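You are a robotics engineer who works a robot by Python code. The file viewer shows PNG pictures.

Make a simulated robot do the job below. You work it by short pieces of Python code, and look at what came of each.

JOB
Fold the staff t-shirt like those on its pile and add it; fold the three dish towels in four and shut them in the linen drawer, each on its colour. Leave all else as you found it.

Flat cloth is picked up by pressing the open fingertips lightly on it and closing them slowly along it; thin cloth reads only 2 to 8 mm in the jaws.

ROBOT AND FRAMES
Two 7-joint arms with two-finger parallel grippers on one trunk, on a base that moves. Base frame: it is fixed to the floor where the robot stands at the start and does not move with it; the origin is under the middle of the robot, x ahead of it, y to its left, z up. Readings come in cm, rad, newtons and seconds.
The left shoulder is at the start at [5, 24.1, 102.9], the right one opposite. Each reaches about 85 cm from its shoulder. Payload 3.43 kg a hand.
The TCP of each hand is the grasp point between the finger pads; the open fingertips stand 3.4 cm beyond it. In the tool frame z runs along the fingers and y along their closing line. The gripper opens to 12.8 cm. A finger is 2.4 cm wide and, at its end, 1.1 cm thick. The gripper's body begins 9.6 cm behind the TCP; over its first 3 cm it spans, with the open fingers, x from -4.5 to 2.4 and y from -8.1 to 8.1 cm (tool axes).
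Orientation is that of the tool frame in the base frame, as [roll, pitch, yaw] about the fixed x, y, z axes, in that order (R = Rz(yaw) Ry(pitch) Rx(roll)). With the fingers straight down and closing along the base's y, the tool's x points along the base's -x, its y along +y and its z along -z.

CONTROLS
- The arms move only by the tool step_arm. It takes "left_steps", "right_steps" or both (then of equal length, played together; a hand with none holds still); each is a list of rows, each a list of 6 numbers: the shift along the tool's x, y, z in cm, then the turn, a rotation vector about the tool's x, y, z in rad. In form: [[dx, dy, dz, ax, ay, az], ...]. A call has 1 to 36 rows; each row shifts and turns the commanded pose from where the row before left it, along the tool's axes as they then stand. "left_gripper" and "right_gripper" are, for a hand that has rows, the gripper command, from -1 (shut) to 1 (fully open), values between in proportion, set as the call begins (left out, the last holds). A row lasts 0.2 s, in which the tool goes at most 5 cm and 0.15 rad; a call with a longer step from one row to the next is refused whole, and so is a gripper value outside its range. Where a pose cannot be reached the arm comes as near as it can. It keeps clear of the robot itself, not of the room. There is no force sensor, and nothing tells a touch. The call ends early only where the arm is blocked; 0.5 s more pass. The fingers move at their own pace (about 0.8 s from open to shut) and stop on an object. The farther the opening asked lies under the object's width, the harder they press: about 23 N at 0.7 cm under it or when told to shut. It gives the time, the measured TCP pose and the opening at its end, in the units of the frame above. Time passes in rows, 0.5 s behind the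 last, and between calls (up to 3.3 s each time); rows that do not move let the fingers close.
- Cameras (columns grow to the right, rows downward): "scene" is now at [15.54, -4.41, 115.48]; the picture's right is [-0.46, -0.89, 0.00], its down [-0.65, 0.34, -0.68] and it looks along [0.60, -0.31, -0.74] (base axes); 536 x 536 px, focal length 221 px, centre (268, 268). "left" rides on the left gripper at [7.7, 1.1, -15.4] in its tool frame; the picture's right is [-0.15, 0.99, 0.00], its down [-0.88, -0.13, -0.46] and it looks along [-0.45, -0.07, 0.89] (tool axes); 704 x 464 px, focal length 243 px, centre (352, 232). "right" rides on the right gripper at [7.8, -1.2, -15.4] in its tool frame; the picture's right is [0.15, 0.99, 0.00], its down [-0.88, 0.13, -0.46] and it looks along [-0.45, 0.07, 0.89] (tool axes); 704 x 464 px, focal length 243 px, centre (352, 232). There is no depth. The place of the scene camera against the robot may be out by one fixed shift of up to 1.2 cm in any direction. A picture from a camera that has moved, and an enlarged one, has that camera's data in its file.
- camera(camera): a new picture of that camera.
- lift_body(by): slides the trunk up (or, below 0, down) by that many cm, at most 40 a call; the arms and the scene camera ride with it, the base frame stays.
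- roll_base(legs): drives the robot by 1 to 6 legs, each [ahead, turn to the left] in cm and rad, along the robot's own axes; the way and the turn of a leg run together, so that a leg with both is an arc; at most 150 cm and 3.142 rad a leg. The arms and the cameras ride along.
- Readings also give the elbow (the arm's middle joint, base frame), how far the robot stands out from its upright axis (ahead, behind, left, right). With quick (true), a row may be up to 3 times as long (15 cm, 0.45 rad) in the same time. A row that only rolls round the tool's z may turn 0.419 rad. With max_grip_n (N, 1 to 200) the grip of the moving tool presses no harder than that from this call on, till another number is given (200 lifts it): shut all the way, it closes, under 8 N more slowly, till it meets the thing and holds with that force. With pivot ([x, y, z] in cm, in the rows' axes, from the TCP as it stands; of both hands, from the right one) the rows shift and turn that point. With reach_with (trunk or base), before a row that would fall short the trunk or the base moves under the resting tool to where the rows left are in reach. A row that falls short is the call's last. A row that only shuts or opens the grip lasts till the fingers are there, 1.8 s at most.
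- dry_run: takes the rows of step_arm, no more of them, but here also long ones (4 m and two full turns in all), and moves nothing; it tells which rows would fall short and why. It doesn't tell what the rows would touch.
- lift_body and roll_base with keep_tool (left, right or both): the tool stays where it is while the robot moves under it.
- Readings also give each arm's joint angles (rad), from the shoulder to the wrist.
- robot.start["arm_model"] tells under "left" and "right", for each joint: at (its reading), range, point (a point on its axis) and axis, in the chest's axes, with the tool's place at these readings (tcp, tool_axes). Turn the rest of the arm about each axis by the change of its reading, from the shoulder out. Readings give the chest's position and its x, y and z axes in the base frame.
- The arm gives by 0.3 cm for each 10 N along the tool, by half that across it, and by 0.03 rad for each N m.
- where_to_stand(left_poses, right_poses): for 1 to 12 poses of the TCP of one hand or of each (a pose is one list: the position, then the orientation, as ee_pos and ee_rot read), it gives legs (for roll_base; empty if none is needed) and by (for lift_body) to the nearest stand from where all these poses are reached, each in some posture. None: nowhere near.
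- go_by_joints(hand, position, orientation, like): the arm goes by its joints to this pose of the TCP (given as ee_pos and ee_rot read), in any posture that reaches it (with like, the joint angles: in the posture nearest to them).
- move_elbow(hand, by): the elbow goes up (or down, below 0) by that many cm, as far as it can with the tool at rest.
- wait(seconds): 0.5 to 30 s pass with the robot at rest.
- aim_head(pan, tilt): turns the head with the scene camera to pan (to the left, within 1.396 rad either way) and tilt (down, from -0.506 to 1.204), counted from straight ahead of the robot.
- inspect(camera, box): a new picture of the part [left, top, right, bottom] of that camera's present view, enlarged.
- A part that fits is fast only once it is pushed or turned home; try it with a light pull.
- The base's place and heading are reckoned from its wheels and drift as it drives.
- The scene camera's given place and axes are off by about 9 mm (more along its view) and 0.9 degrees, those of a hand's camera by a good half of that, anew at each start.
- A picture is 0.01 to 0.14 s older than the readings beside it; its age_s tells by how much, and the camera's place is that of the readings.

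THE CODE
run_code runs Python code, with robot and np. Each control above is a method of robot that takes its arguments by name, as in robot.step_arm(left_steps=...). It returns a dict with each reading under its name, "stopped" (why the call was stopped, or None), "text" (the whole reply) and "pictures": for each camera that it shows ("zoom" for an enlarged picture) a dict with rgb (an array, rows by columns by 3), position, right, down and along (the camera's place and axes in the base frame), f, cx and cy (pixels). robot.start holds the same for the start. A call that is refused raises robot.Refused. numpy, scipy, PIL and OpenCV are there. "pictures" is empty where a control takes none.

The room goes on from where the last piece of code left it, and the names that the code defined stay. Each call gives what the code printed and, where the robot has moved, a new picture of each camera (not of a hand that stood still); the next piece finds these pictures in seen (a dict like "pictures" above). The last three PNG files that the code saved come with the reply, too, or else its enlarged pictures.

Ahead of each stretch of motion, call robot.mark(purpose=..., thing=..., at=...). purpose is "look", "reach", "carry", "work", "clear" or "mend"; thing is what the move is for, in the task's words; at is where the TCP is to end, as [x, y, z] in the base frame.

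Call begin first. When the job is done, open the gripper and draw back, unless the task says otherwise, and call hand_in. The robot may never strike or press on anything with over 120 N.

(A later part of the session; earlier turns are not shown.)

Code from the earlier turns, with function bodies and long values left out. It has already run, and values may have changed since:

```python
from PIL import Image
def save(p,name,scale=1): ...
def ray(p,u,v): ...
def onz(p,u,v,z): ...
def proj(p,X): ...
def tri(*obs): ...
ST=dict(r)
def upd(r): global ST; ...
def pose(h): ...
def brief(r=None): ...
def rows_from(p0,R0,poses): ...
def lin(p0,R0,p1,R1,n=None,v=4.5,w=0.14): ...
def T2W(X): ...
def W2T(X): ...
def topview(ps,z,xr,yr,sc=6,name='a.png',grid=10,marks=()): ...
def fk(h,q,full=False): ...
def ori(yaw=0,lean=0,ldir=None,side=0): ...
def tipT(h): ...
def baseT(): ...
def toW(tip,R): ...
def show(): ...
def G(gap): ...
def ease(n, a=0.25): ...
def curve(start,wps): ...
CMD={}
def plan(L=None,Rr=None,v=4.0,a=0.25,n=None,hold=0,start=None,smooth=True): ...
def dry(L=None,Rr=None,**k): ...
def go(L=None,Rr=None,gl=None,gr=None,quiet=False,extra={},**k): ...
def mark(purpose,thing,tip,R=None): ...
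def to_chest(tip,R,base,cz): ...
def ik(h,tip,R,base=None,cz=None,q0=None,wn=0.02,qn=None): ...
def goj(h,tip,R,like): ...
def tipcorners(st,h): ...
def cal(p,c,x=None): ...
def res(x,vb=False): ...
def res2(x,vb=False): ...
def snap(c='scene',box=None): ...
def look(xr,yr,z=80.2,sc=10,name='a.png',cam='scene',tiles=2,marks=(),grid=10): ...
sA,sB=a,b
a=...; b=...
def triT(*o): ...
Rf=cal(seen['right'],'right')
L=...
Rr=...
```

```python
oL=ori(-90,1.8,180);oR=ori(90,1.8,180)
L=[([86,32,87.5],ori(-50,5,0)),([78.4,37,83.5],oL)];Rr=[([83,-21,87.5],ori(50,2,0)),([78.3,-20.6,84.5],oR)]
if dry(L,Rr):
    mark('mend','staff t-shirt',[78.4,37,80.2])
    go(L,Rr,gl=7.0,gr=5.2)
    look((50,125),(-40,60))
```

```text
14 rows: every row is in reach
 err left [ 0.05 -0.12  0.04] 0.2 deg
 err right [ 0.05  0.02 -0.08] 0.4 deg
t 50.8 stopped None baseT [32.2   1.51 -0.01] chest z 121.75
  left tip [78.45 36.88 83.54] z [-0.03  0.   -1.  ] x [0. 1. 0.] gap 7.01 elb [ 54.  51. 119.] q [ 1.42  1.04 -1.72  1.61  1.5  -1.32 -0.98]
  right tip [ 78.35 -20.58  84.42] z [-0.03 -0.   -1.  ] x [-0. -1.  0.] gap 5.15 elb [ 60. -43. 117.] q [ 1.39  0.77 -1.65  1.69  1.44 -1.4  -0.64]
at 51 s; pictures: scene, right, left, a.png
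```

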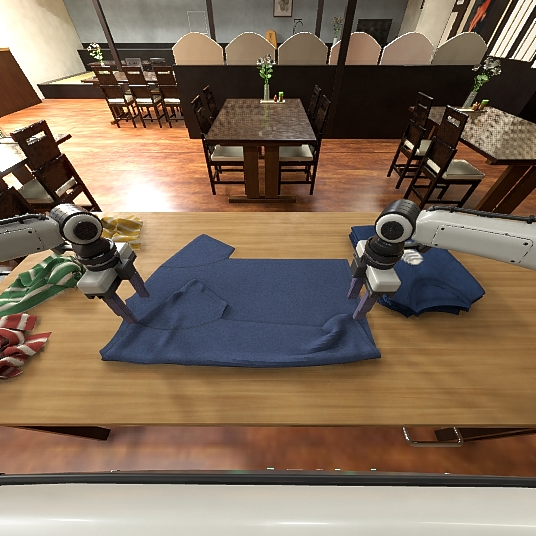

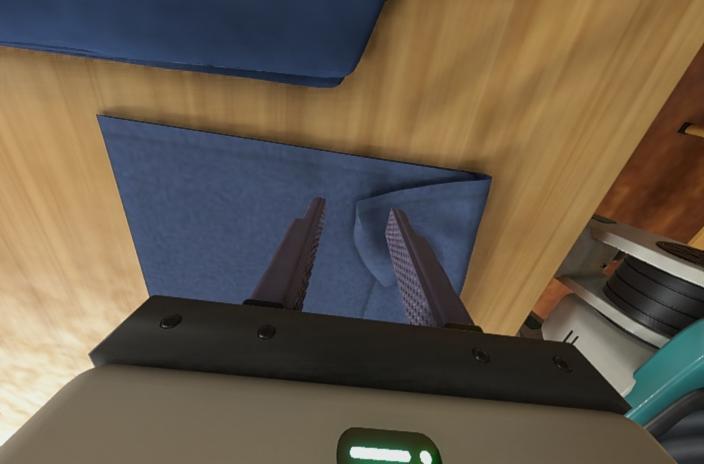

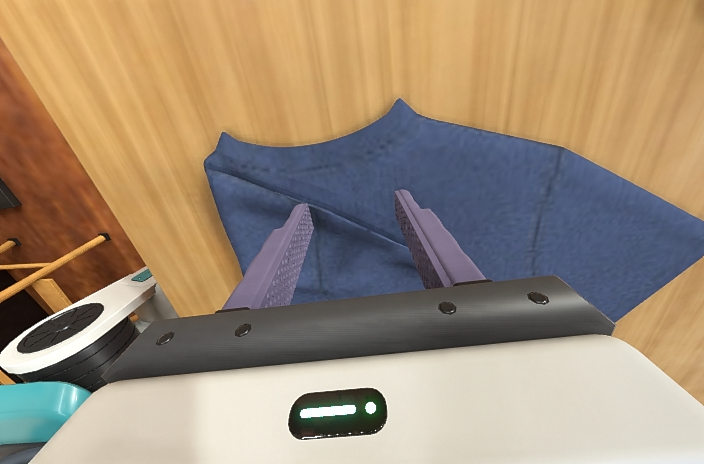

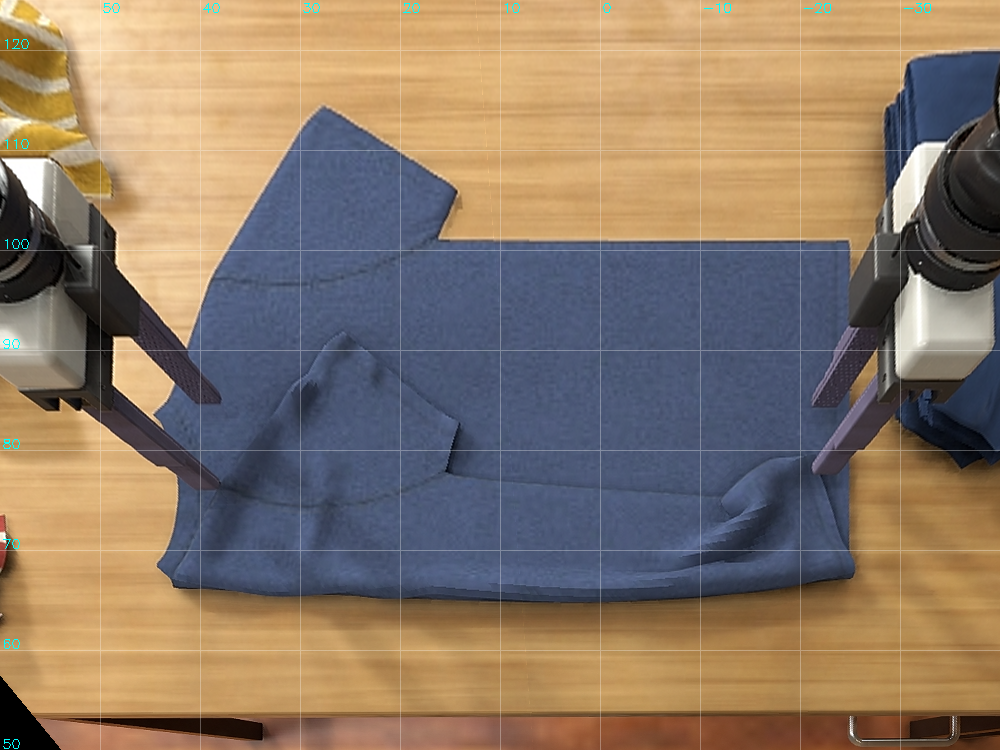

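```python
mark('mend','staff t-shirt',[75.3,36.3,80.2])
go([([78.5,36.3,81.5],oL),([78.5,36.3,80.15],oL)],[([78.3,-20.2,81.5],oR),([78.3,-20.2,80.15],oR)],v=1.5)
go([([75.3,36.3,80.15],oL)],[([74.3,-20.2,80.15],oR)],n=3,a=0,gl=12.8,gr=12.8,start=CMD)
_=look((50,125),(-40,60))
```

```text
err left [0.05 0.05 0.26] 0.3 deg
 err right [-0.04  0.11  0.27] 0.4 deg
t 52.1 stopped None baseT [32.2   1.52 -0.01] chest z 121.81
  left tip [78.55 36.35 80.41] z [-0.03  0.   -1.  ] x [-0.  1.  0.] gap 7.0 elb [ 55.  51. 118.] q [ 1.38  1.   -1.77  1.57  1.48 -1.24 -0.97]
  right tip [ 78.26 -20.09  80.42] z [-0.03 -0.   -1.  ] x [-0. -1.  0.] gap 5.13 elb [ 60. -42. 115.] q [ 1.31  0.74 -1.67  1.63  1.38 -1.33 -0.65]
 err left [0.3  0.06 0.33] 0.8 deg
 err right [0.21 0.12 0.1 ] 0.7 deg
t 53.1 stopped None baseT [32.21  1.51 -0.01] chest z 121.82
  left tip [75.6  36.36 80.48] z [-0.02  0.   -1.  ] x [-0.  1.  0.] gap 12.78 elb [ 53.  52. 118.] q [ 1.37  1.08 -1.78  1.71  1.43 -1.22 -0.9 ]
  right tip [ 74.51 -20.08  80.25] z [-0.02  0.   -1.  ] x [-0. -1.  0.] gap 12.78 elb [ 59. -44. 116.] q [ 1.32  0.82 -1.71  1.81  1.33 -1.31 -0.54]
at 53 s; pictures: scene, right, left, a.png
```

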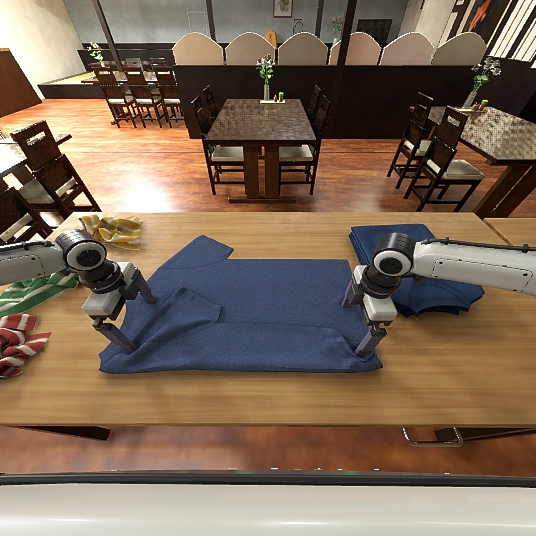

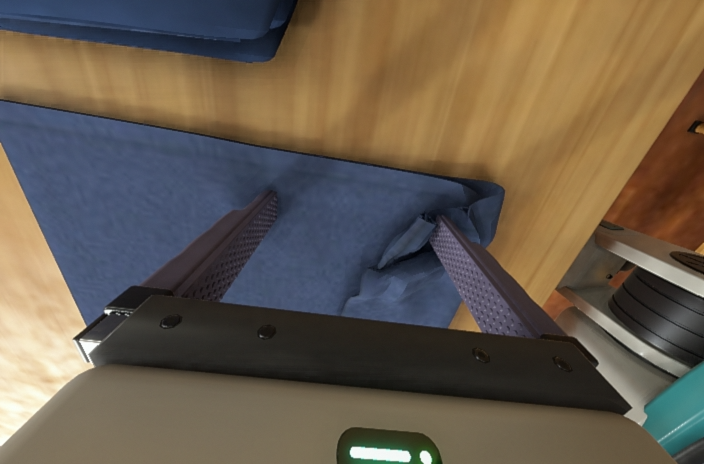

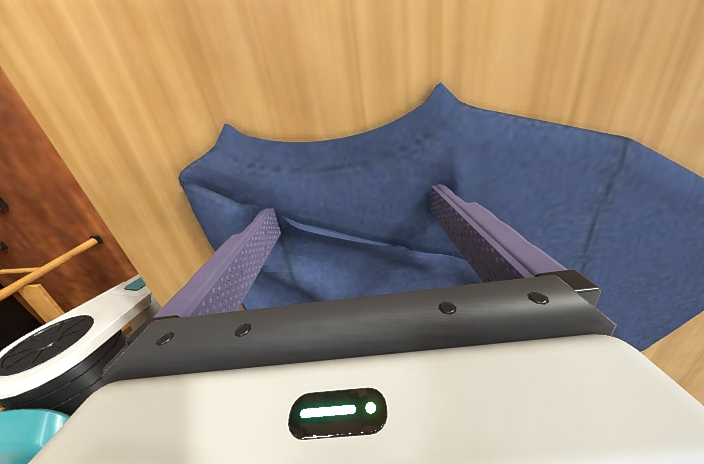

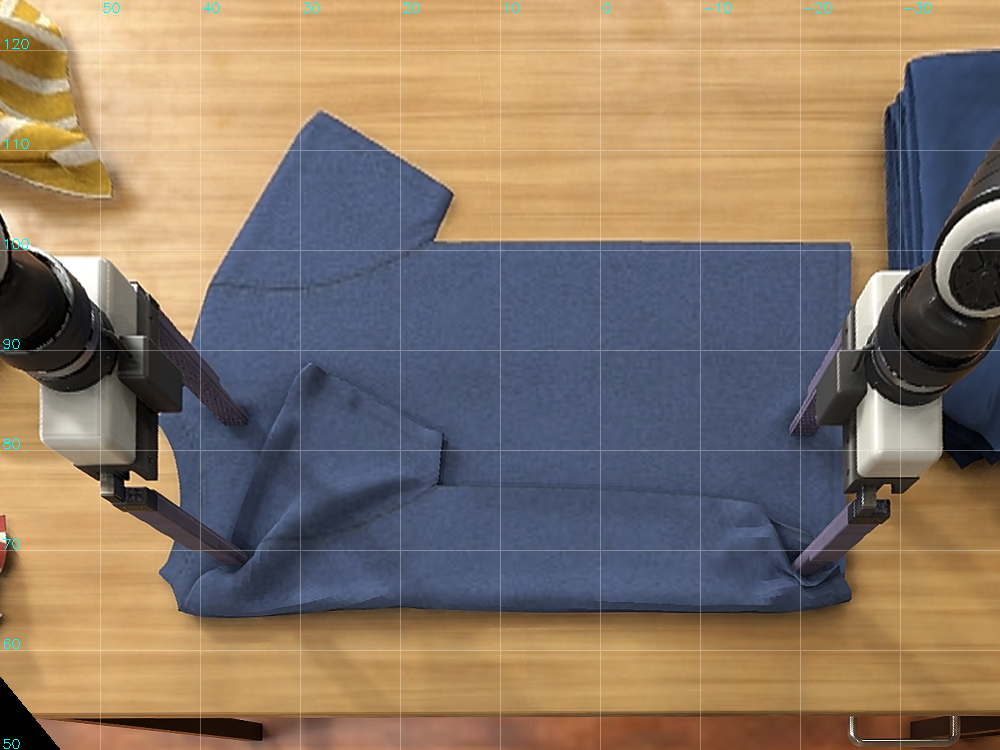

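```python
L=[([75.3,36.3,84],oL),([86,32,92],ori(-45,10,0)),([103,27,95],ori(0,32))];Rr=[([74.3,-20.2,84],oR),([82,-20.5,92],ori(45,5,0)),([94,-21,95],ori(0,16))]
if dry(L,Rr,start=CMD):
    mark('reach','staff t-shirt',[111.8,27,80.4],ori(0,36))
    go([L[0]],[Rr[0]],start=CMD,n=2,a=0,quiet=True)
    go(L[1:],Rr[1:],gl=3.6,gr=3.6)
    upd(robot.lift_body(by=-8));show()
    _=look((50,125),(-40,60))
    print(ik('left',[111.8,27,80.35],ori(0,36),q0=ST['left_joint angles'])[:2],ik('right',[99.5,-21.6,80.2],ori(0,14),q0=ST['right_joint angles'])[:2])
```

```text
16 rows: every row is in reach
 err left [ 0.09 -0.02  0.1 ] 0.4 deg
 err right [-0.01 -0.04  0.29] 0.1 deg
t 57.7 stopped None baseT [32.2   1.52 -0.01] chest z 121.78
  left tip [103.09  26.98  95.1 ] z [ 0.53  0.   -0.85] x [-0.85 -0.   -0.53] gap 3.58 elb [ 63.  42. 120.] q [ 1.5   0.64 -1.58  1.26  1.17 -1.06  0.73]
  right tip [ 93.99 -21.04  95.29] z [ 0.28 -0.   -0.96] x [-0.96  0.   -0.28] gap 3.59 elb [ 63. -40. 121.] q [ 1.52  0.64 -1.51  1.37  1.34 -1.38  0.74]
t 59.1 stopped None baseT [32.2   1.52 -0.01] chest z 114.08
  left tip [102.84  26.96  87.2 ] z [ 0.53  0.   -0.85] x [-0.85 -0.   -0.53] gap 3.58 elb [ 63.  43. 112.] q [ 1.5   0.64 -1.58  1.26  1.17 -1.06  0.73]
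  right tip [ 94.01 -21.12  87.35] z [ 0.28 -0.   -0.96] x [-0.96  0.   -0.28] gap 3.59 elb [ 63. -40. 113.] q [ 1.52  0.64 -1.51  1.37  1.33 -1.38  0.74]
(array([ 1.36,  0.3 , -1.52,  0.55,  1.26, -0.79,  0.36]), 9.770425165865237e-05) (array([ 1.41,  0.43, -1.52,  0.92,  1.35, -1.26,  0.51]), 3.419561143294967e-05)
at 59 s; pictures: scene, right, left, a.png
```

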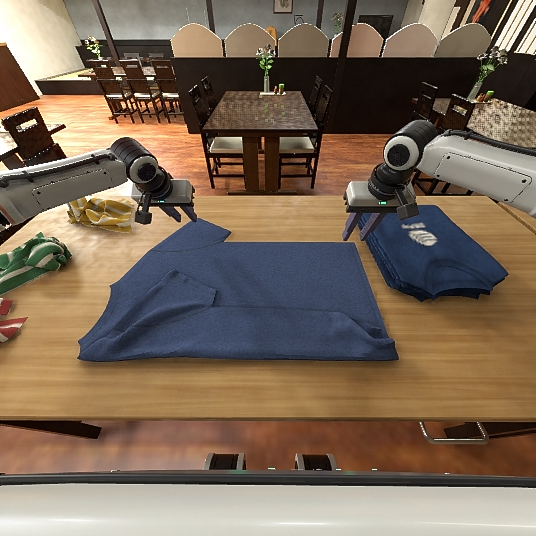

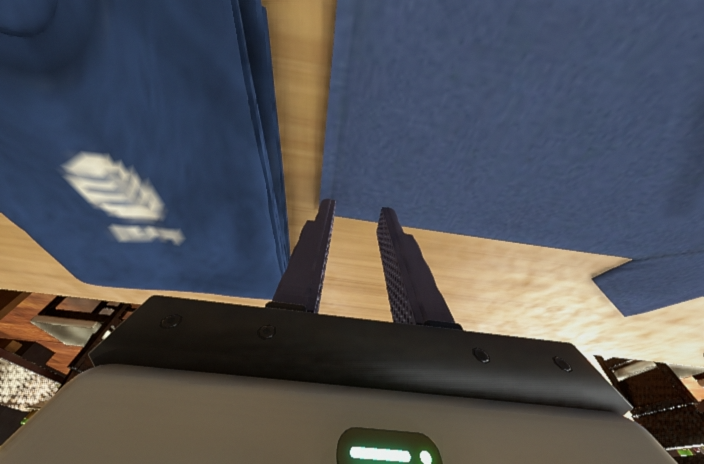

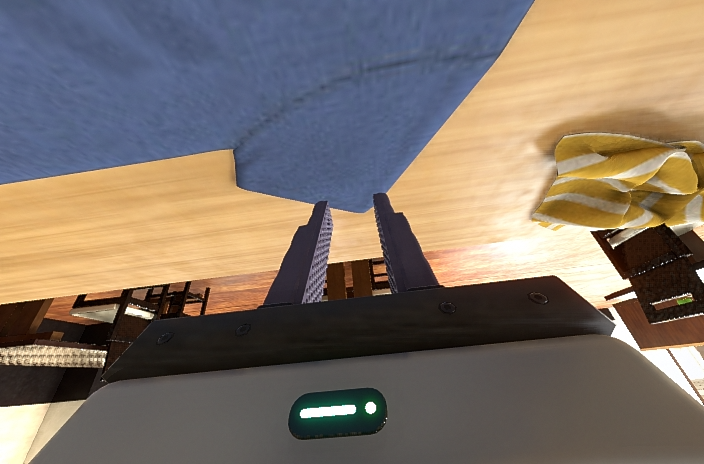

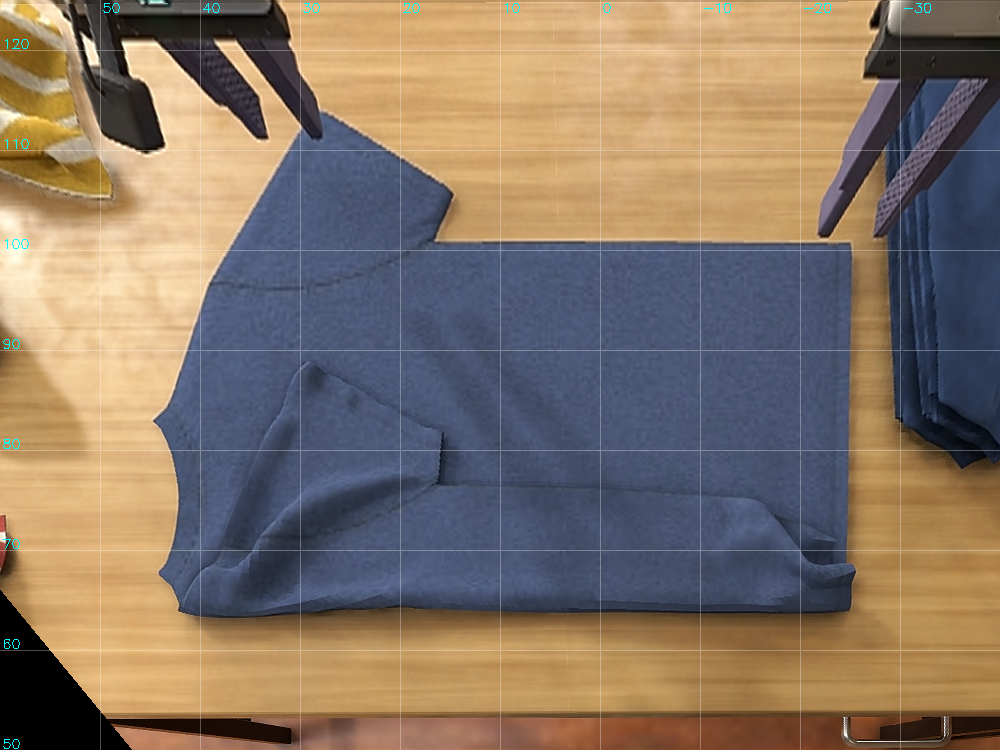

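```python
def hp(h): return cal(seen[h],h)
def pT(p,u,v,z=80.2): return W2T(onz(p,u,v,z))
Lf=snap('left');Rf=snap('right')
print([pT(Lf,u,v) for u,v in[(364,212),(237,186),(233,149),(384,198),(420,150)]])
print([pT(Rf,u,v) for u,v in[(335,216),(420,226),(322,198)]])
L=[([110,27.1,83],ori(0,36)),([111.5,27.1,80.3],ori(0,36))];Rr=[([98.3,-21.6,83],ori(0,12)),([99.3,-21.7,80.05],ori(0,12))]
dry(L,Rr,v=2)
```

```text
[array([113.73,  27.65,  80.2 ]), array([105.59,  14.29,  80.2 ]), array([100.93,  16.47,  80.2 ]), array([111.32,  30.37,  80.2 ]), array([104.43,  34.04,  80.2 ])]
[array([100.74, -22.96,  80.2 ]), array([100.41, -12.52,  80.2 ]), array([ 98.39, -24.68,  80.2 ])]
7 rows: every row is in reach
at 59 s; pictures: scene
```

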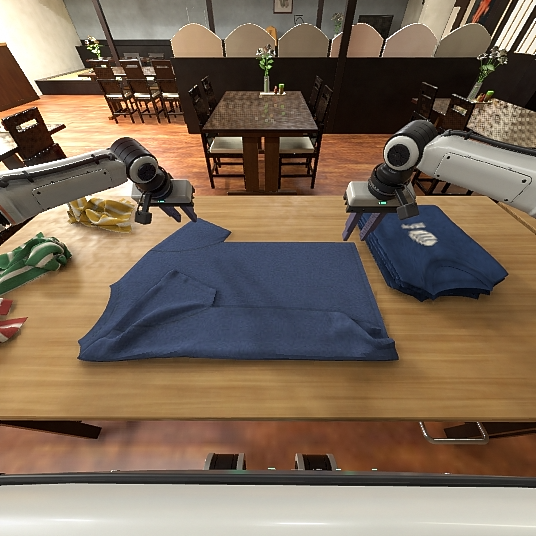

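```python
L=[([110,27.0,83],ori(0,36)),([111.5,27.0,80.3],ori(0,36))];Rr=[([98.3,-21.5,83],ori(0,12)),([99.2,-21.5,80.05],ori(0,12))]
mark('reach','staff t-shirt',[111.5,27,80.3],ori(0,36))
go(L,Rr,v=2)
def hz(name='c.png',box=(265,145,441,261)):
    a=snap('right',box);b=snap('left',box)
    Image.fromarray(np.vstack([a['rgb'],b['rgb']]).astype(np.uint8)).save(name);return a,b
_=hz()
```

```text
err left [ 0.05 -0.02  0.63] 0.8 deg
 err right [-0.07  0.01  0.35] 0.1 deg
t 60.8 stopped None baseT [32.19  1.52 -0.01] chest z 113.98
  left tip [111.55  26.98  80.93] z [ 0.59 -0.01 -0.8 ] x [-0.8   0.   -0.59] gap 3.58 elb [ 67.  33. 107.] q [ 1.36  0.29 -1.49  0.54  1.25 -0.79  0.34]
  right tip [ 99.13 -21.49  80.4 ] z [ 0.21  0.   -0.98] x [-0.98  0.   -0.21] gap 3.59 elb [ 66. -33. 109.] q [ 1.41  0.39 -1.49  0.84  1.36 -1.3   0.46]
at 61 s; pictures: scene, right, left, c.png
```

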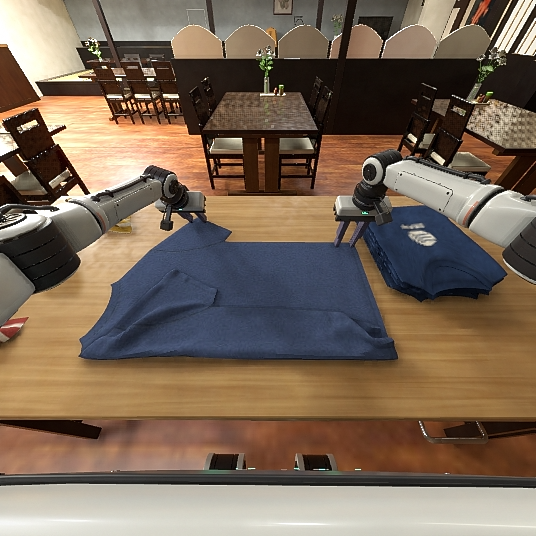

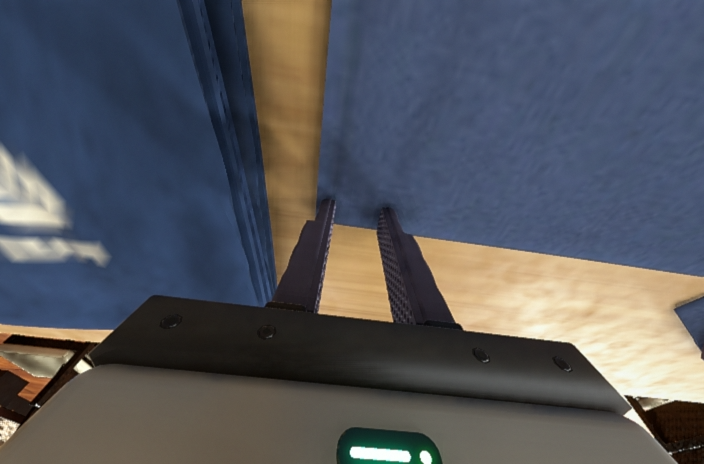

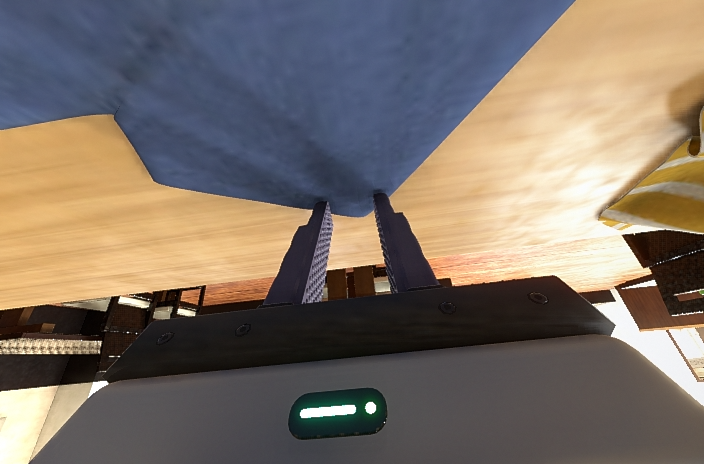

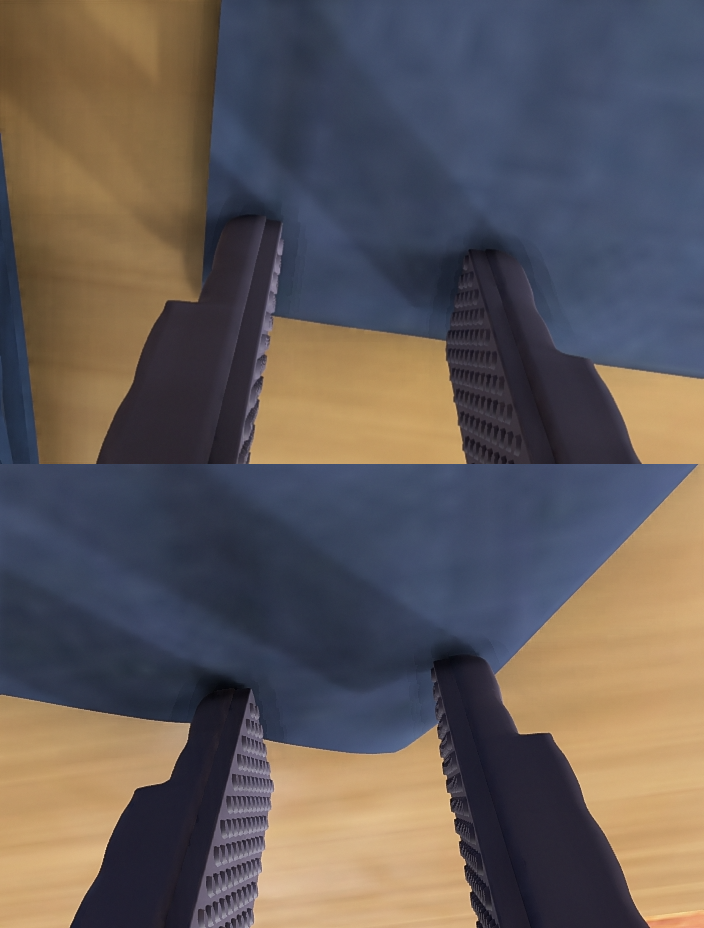

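```python
mark('work','staff t-shirt',[111.5,27,80.6],ori(0,36))
r=go([([111.5,26.9,80.55],ori(0,36))],[([99.2,-20.2,80.05],ori(0,12))],n=3,a=0,hold=3,gl=0,gr=0,start=CMD)
_=hz()
if min(ST['left_finger_gap'],ST['right_finger_gap'])>0.15:
    L=[([110.5,26.9,84],ori(0,36)),([104,26.9,92.5],ori(0,38)),([92,26.9,96.8],ori(0,42))];Rr=[([98.9,-20.2,81.8],ori(0,14)),([96.6,-20.2,84.8],ori(0,22)),([92,-20.2,86.3],ori(0,32))]
    if dry(L,Rr,start=CMD,v=2.5):
        mark('work','staff t-shirt',[92,26.9,96.8],ori(0,42))
        go(L,Rr,start=CMD,v=2.5);_=look((50,125),(-40,60))
```

```text
err left [ 0.16 -0.19  0.38] 0.6 deg
 err right [-0.04  0.03  0.45] 0.4 deg
t 62.8 stopped None baseT [32.2   1.52 -0.01] chest z 113.94
  left tip [111.66  26.71  80.93] z [ 0.59 -0.01 -0.8 ] x [-0.8  -0.   -0.59] gap 0.31 elb [ 67.  32. 108.] q [ 1.36  0.29 -1.49  0.55  1.25 -0.8   0.36]
  right tip [ 99.16 -20.17  80.5 ] z [ 0.21  0.   -0.98] x [-0.98 -0.   -0.21] gap 0.38 elb [ 66. -32. 110.] q [ 1.41  0.38 -1.49  0.86  1.35 -1.3   0.49]
13 rows: every row is in reach
 err left [ 0.04  0.22 -0.3 ] 0.3 deg
 err right [-0.1   0.01 -0.15] 0.3 deg
t 65.8 stopped None baseT [32.2   1.52 -0.01] chest z 114.05
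  left tip [92.04 27.12 96.5 ] z [ 0.67 -0.   -0.74] x [-0.74 -0.   -0.67] gap 0.32 elb [ 56.  51. 115.] q [ 1.61  1.   -1.54  1.97  0.99 -1.22  1.07]
  right tip [ 91.9  -20.19  86.15] z [ 0.53 -0.   -0.85] x [-0.85  0.   -0.53] gap 0.39 elb [ 59. -44. 112.] q [ 1.45  0.82 -1.57  1.79  0.99 -1.21  1.08]
at 66 s; pictures: scene, right, left, c.png, a.png
```

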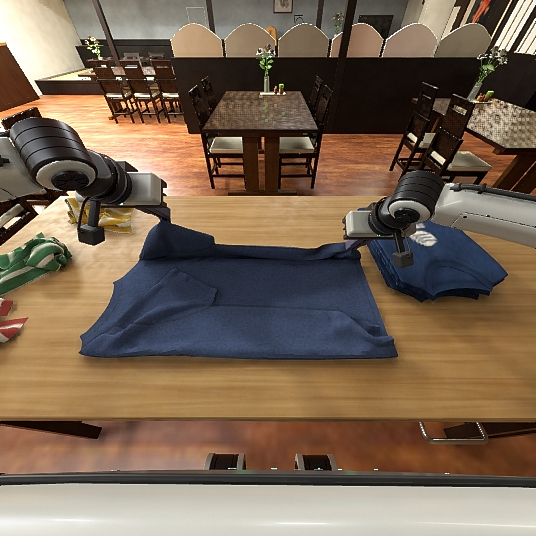

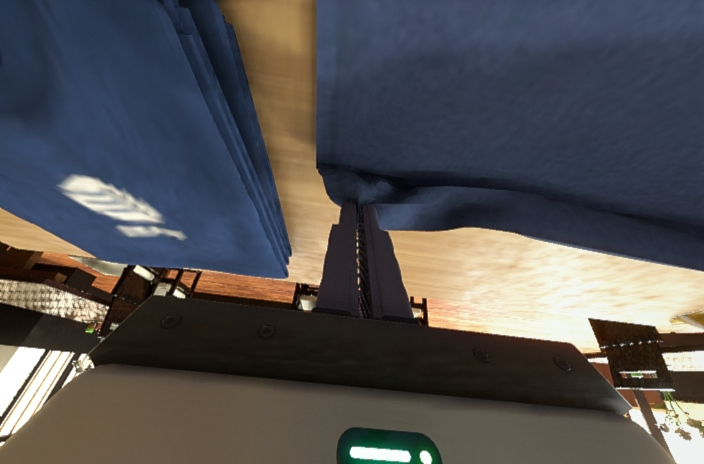

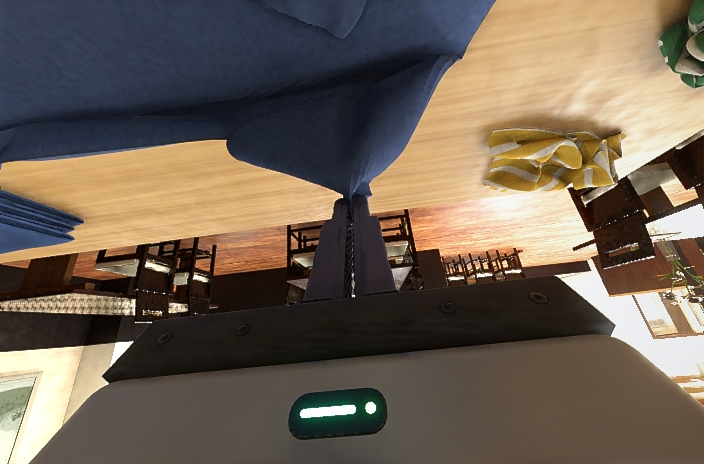

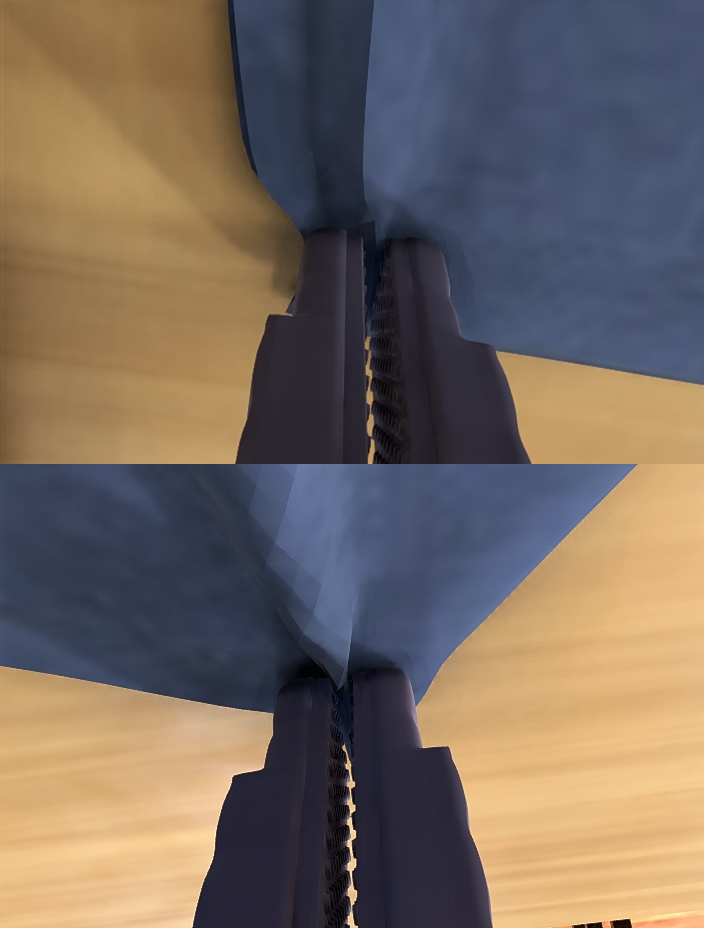

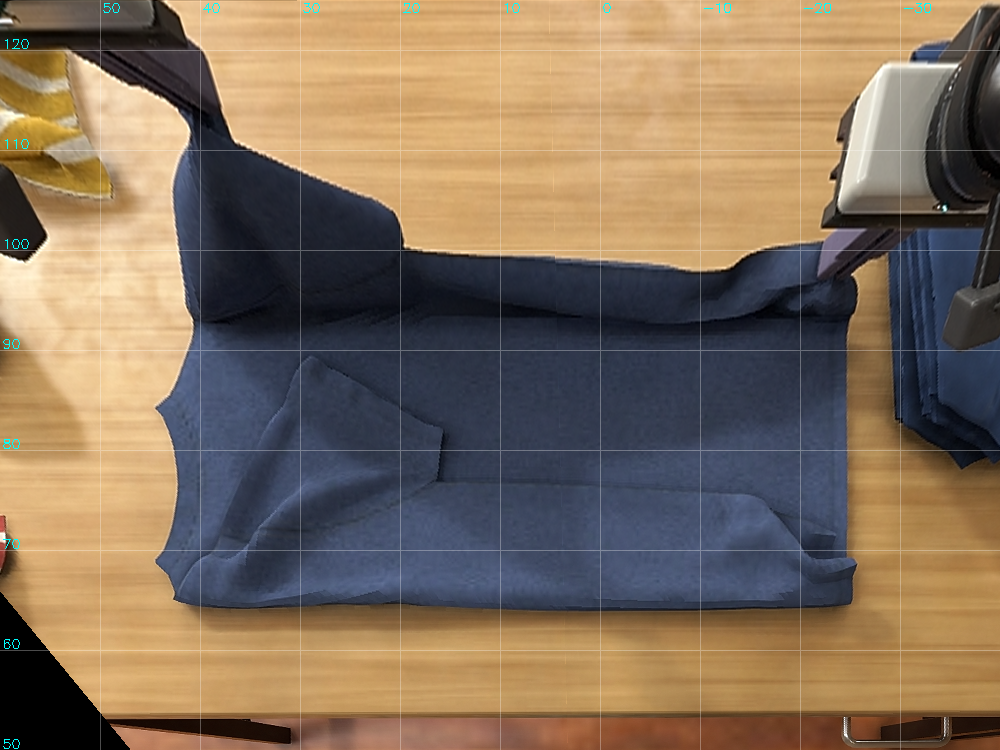

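```python
L=[([83.5,27,92],ori(0,48)),([79,27,84.5],ori(0,53))];Rr=[([89.7,-20.2,85],ori(0,43)),([88.3,-20.2,83],ori(0,50))]
if dry(L,Rr,v=2.5):
    mark('work','staff t-shirt',[79,27,84.5],ori(0,53))
    go(L,Rr,v=2.5);_=look((50,125),(-40,60))
```

```text
9 rows: every row is in reach
 err left [-0.08 -0.02  0.24] 0.4 deg
 err right [ 0.29 -0.05  0.04] 0.5 deg
t 72.3 stopped None baseT [32.2   1.51 -0.01] chest z 113.99
  left tip [78.92 26.98 84.74] z [ 0.8  -0.   -0.61] x [-0.61  0.   -0.8 ] gap 0.32 elb [ 49.  54. 109.] q [ 1.23  1.24 -1.8   2.46  0.09 -1.21  1.62]
  right tip [ 88.59 -20.25  83.04] z [ 0.77  0.01 -0.64] x [-0.64  0.   -0.77] gap 0.33 elb [ 55. -47. 107.] q [ 1.22  0.96 -1.64  2.1   0.31 -1.14  1.48]
at 73 s; pictures: scene, right, left, a.png
```

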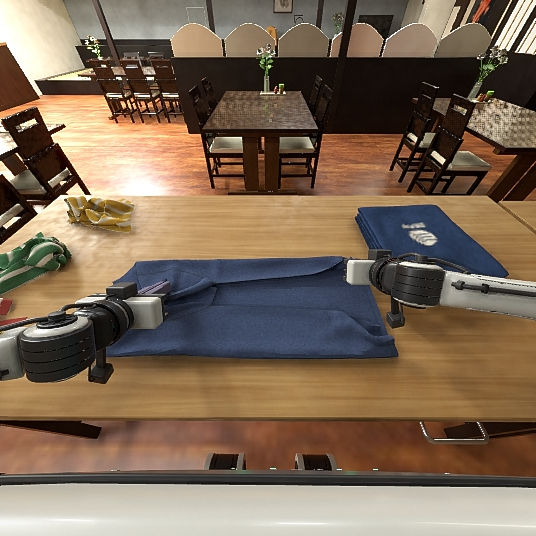

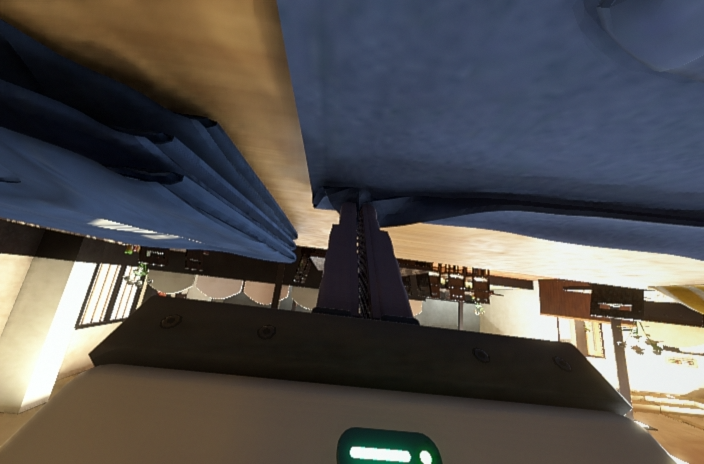

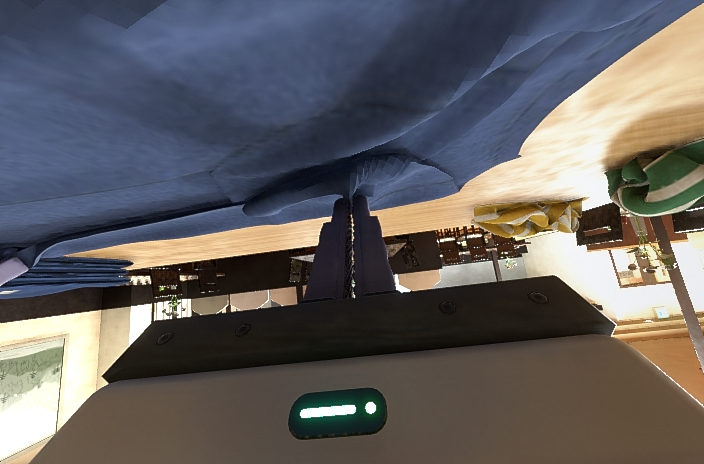

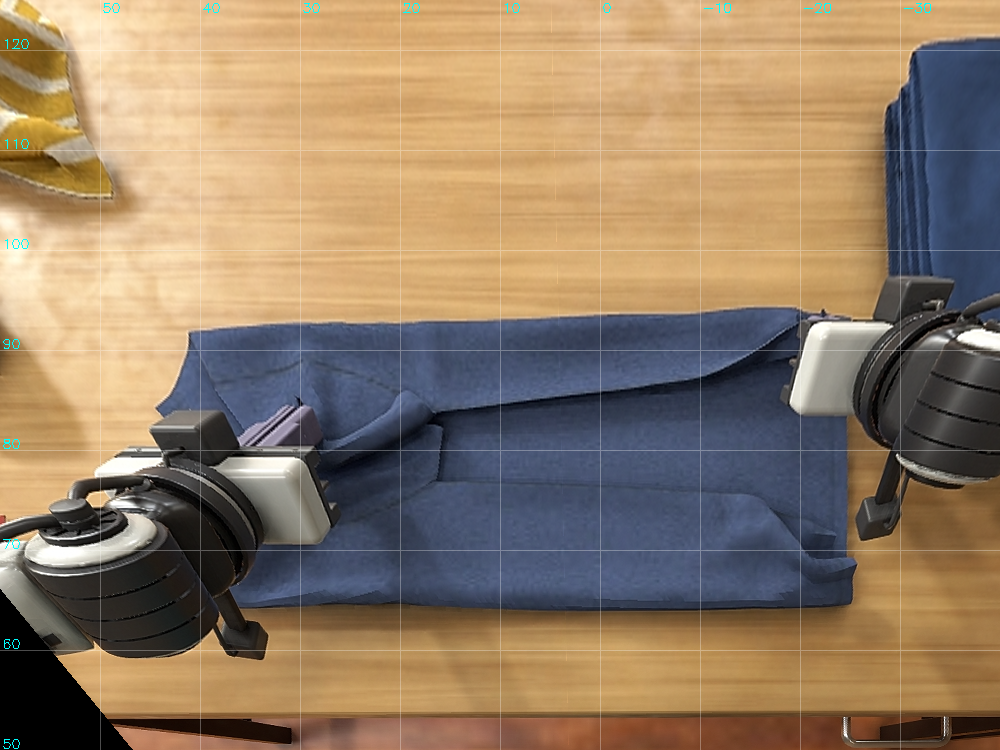

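```python
L=[([78.3,27,83],ori(0,51))];Rr=[([85,-20.8,82.2],ori(0,48))]
if dry(L,Rr,v=1.5):
    mark('work','staff t-shirt',[78.3,27,83],ori(0,51))
    go(L,Rr,v=1.5,quiet=True)
    L=[([78.1,27,83.1],ori(0,50)),([74,27.5,86],ori(0,35)),([73,33,95],ori(0,10))];Rr=[([84.8,-20.8,82.3],ori(0,47)),([81,-21,85.5],ori(0,33)),([78,-24,95],ori(0,10))]
    mark('clear','staff t-shirt',[73,33,95])
    upd(robot.step_arm(left_steps=[[0]*6]*2,right_steps=[[0]*6]*2,left_gripper=G(3.5),right_gripper=G(3.5)))
    if dry(L,Rr): go(L,Rr);_=look((50,125),(-40,60))
```

```text
3 rows: every row is in reach
7 rows: left hand would fall short: row 2 (row 2: joint 4 at its end (1 is at the shoulder); short by 0.8 cm and 0.035 rad; another posture of the arm reaches the last pose; with reach_with the robot looks for a place from which the rows are in reach)
at 79 s; pictures: scene, right, left
```

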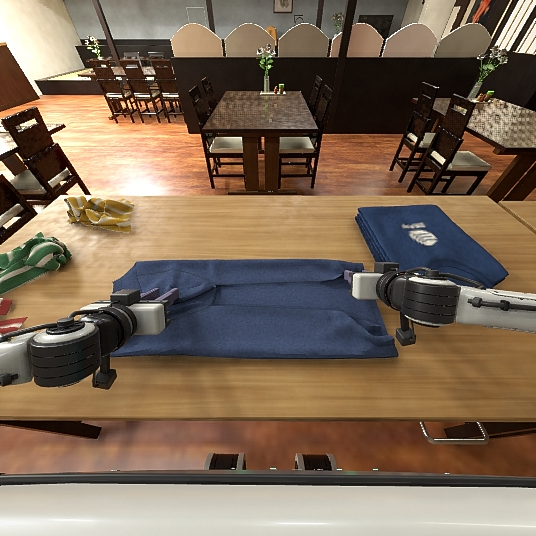

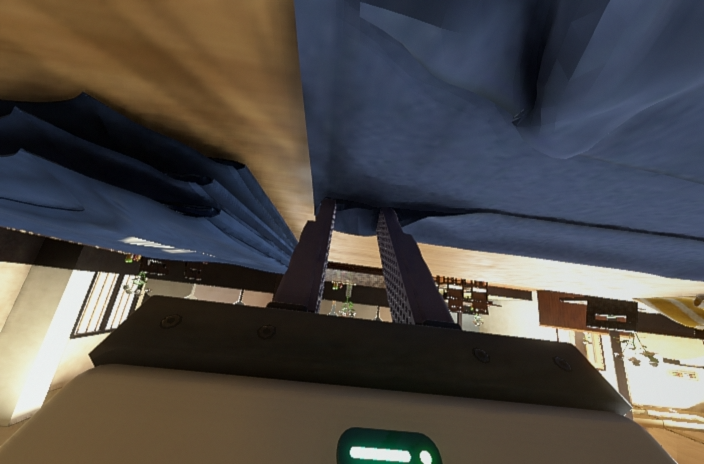

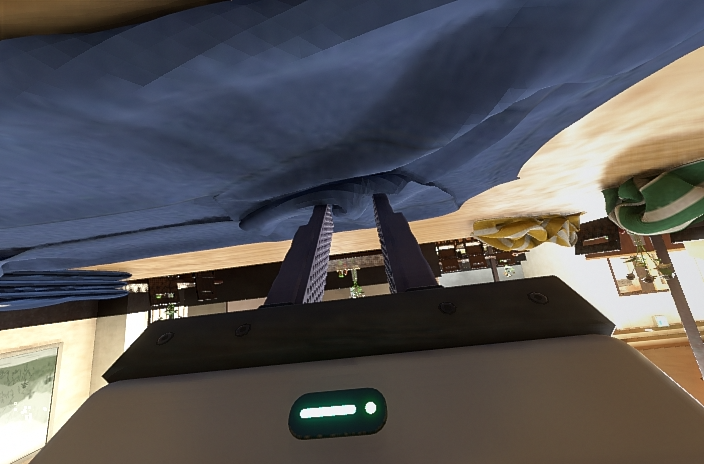

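```python
L=[([77.8,27.2,86],ori(0,42)),([78,33,95],ori(0,12))];Rr=[([83.5,-21,85.5],ori(0,38)),([80,-24,95],ori(0,10))]
if dry(L,Rr): go(L,Rr);PS9=look((50,125),(-40,60))
a=snap('scene',[85,235,245,395]);b=snap('scene',[280,235,420,375]);save(a,'b.png',2);save(b,'c.png',2)
```

```text
7 rows: every row is in reach
 err left [-0.1  -0.06  0.15] 0.4 deg
 err right [-0.1  -0.27  0.  ] 0.3 deg
t 80.7 stopped None baseT [32.2   1.51 -0.01] chest z 114.03
  left tip [77.9  32.94 95.15] z [ 0.21 -0.01 -0.98] x [-0.98  0.   -0.21] gap 3.5 elb [ 51.  54. 116.] q [ 1.74  1.17 -1.51  1.98  1.57 -1.59  0.81]
  right tip [ 79.9  -24.27  95.  ] z [ 0.18 -0.   -0.98] x [-0.98  0.   -0.18] gap 3.53 elb [ 56. -47. 116.] q [ 1.67  0.95 -1.45  1.88  1.54 -1.64  0.92]
at 81 s; pictures: scene, right, left, a.png, b.png, c.png
```

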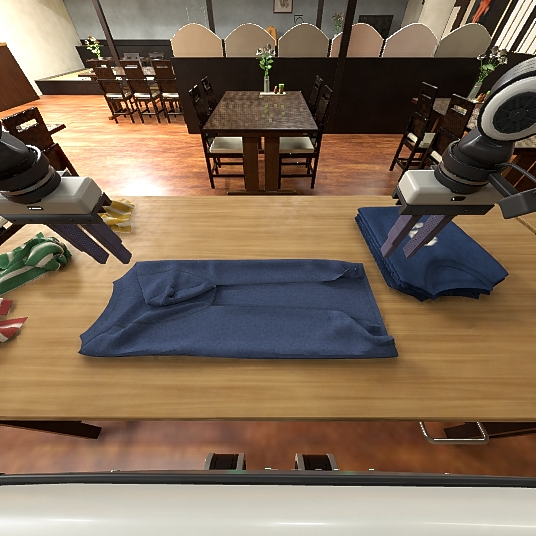

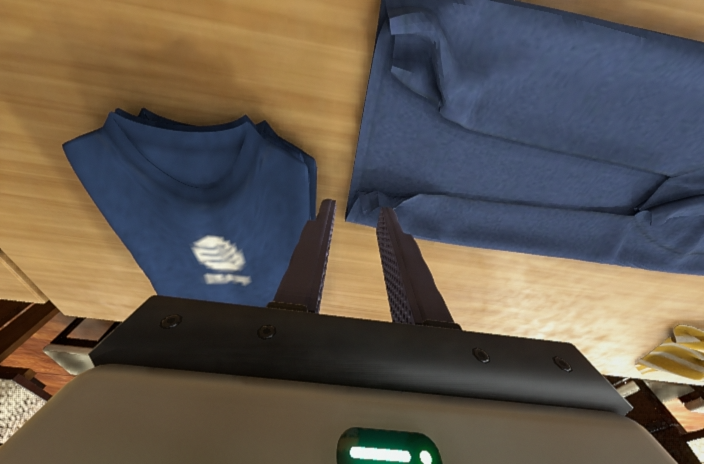

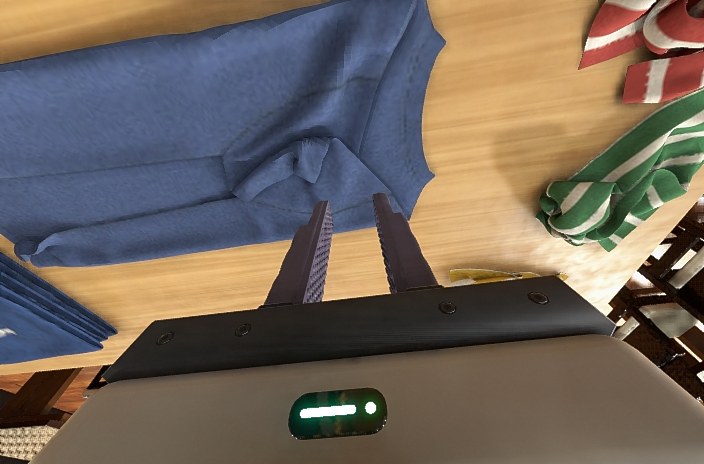

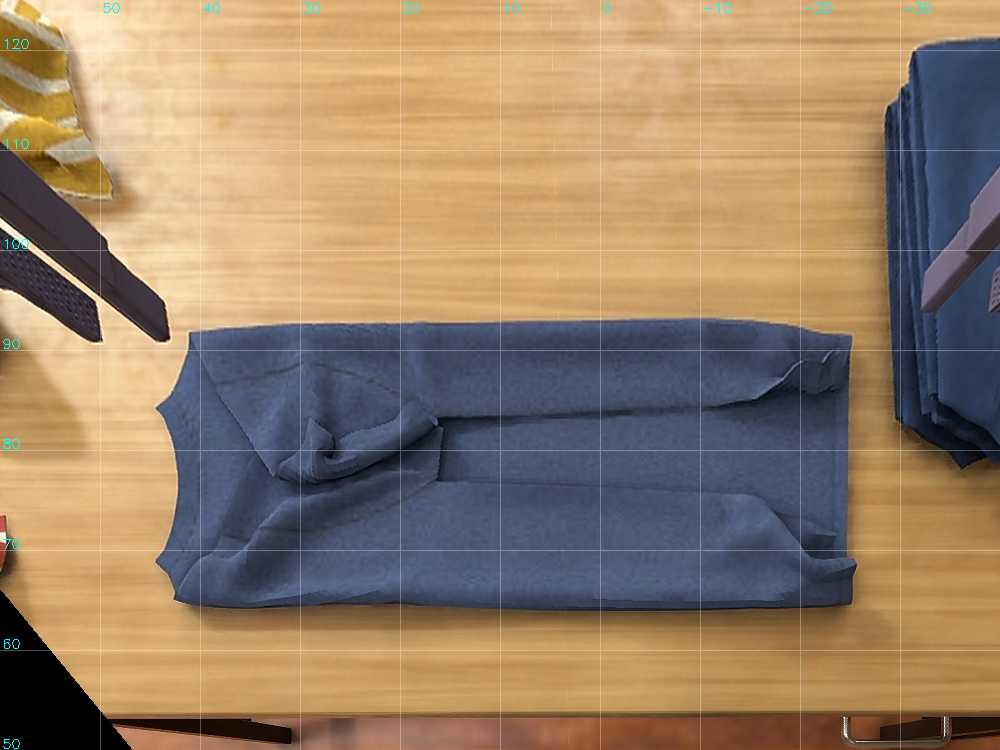

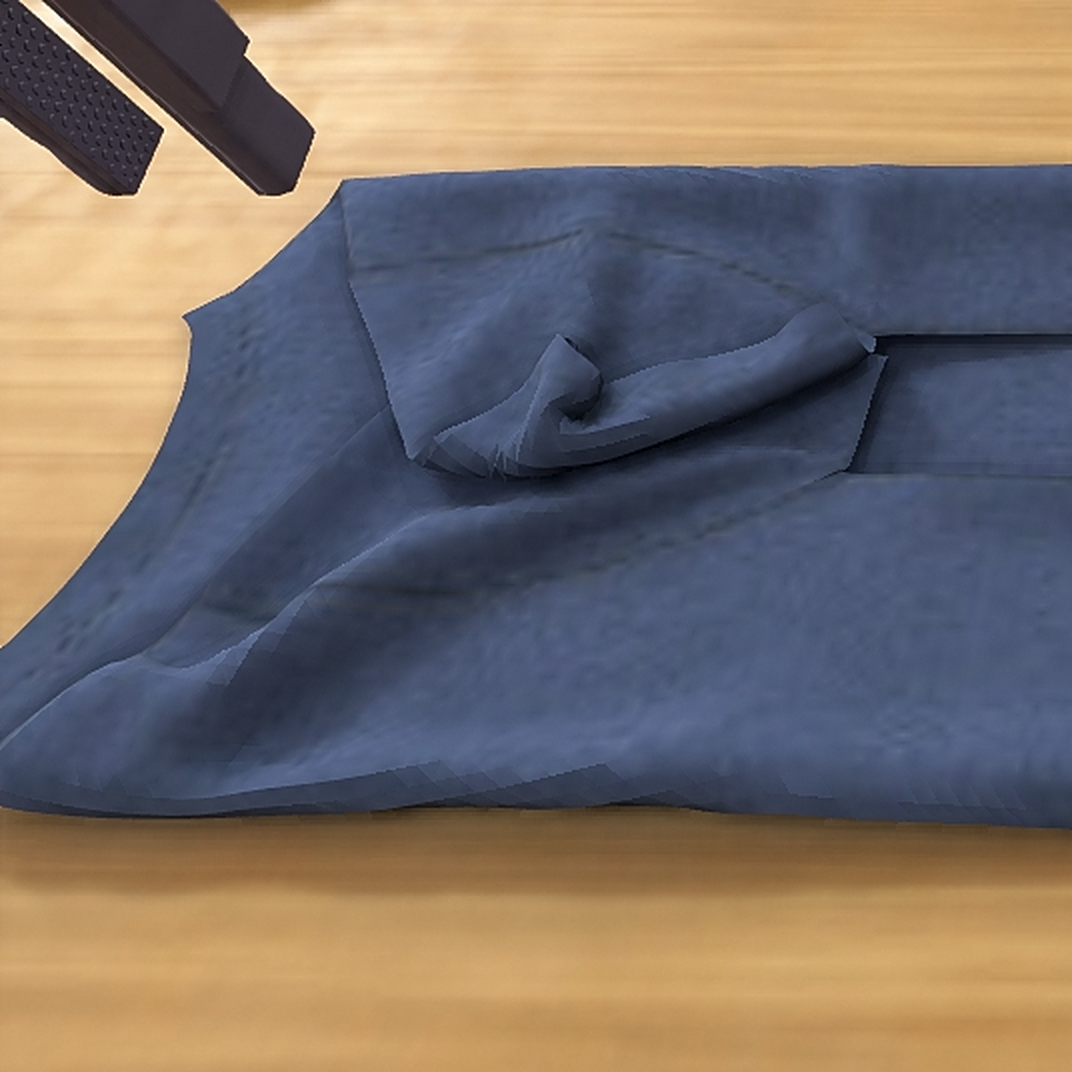

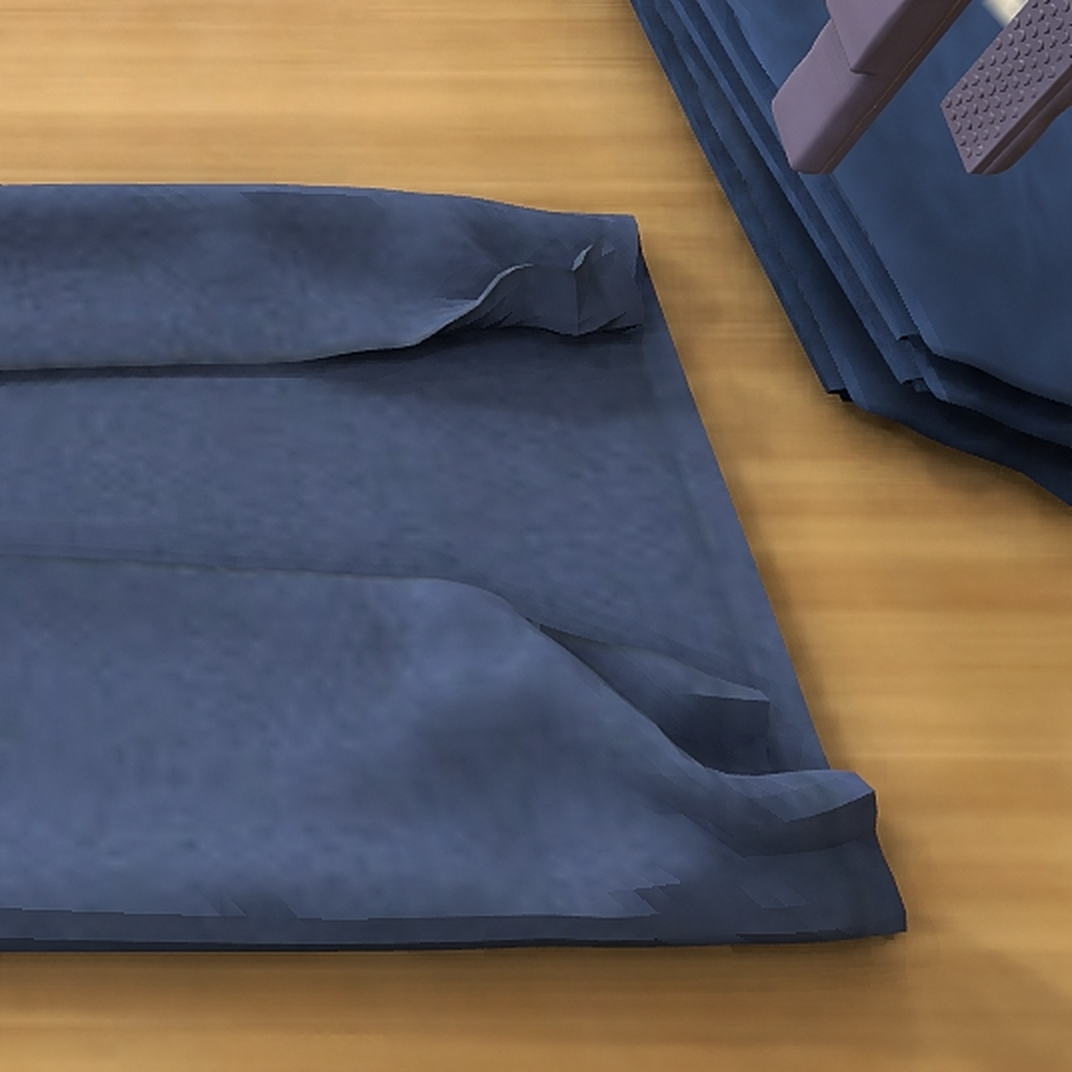

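```python
sA,sB=a,b
la=snap('left',[220,110,396,226]);ra=snap('right',[335,0,511,116]);save(la,'a.png',1.5);save(ra,'b.png',1.5)
```

```text
at 81 s; pictures: a.png, b.png
```

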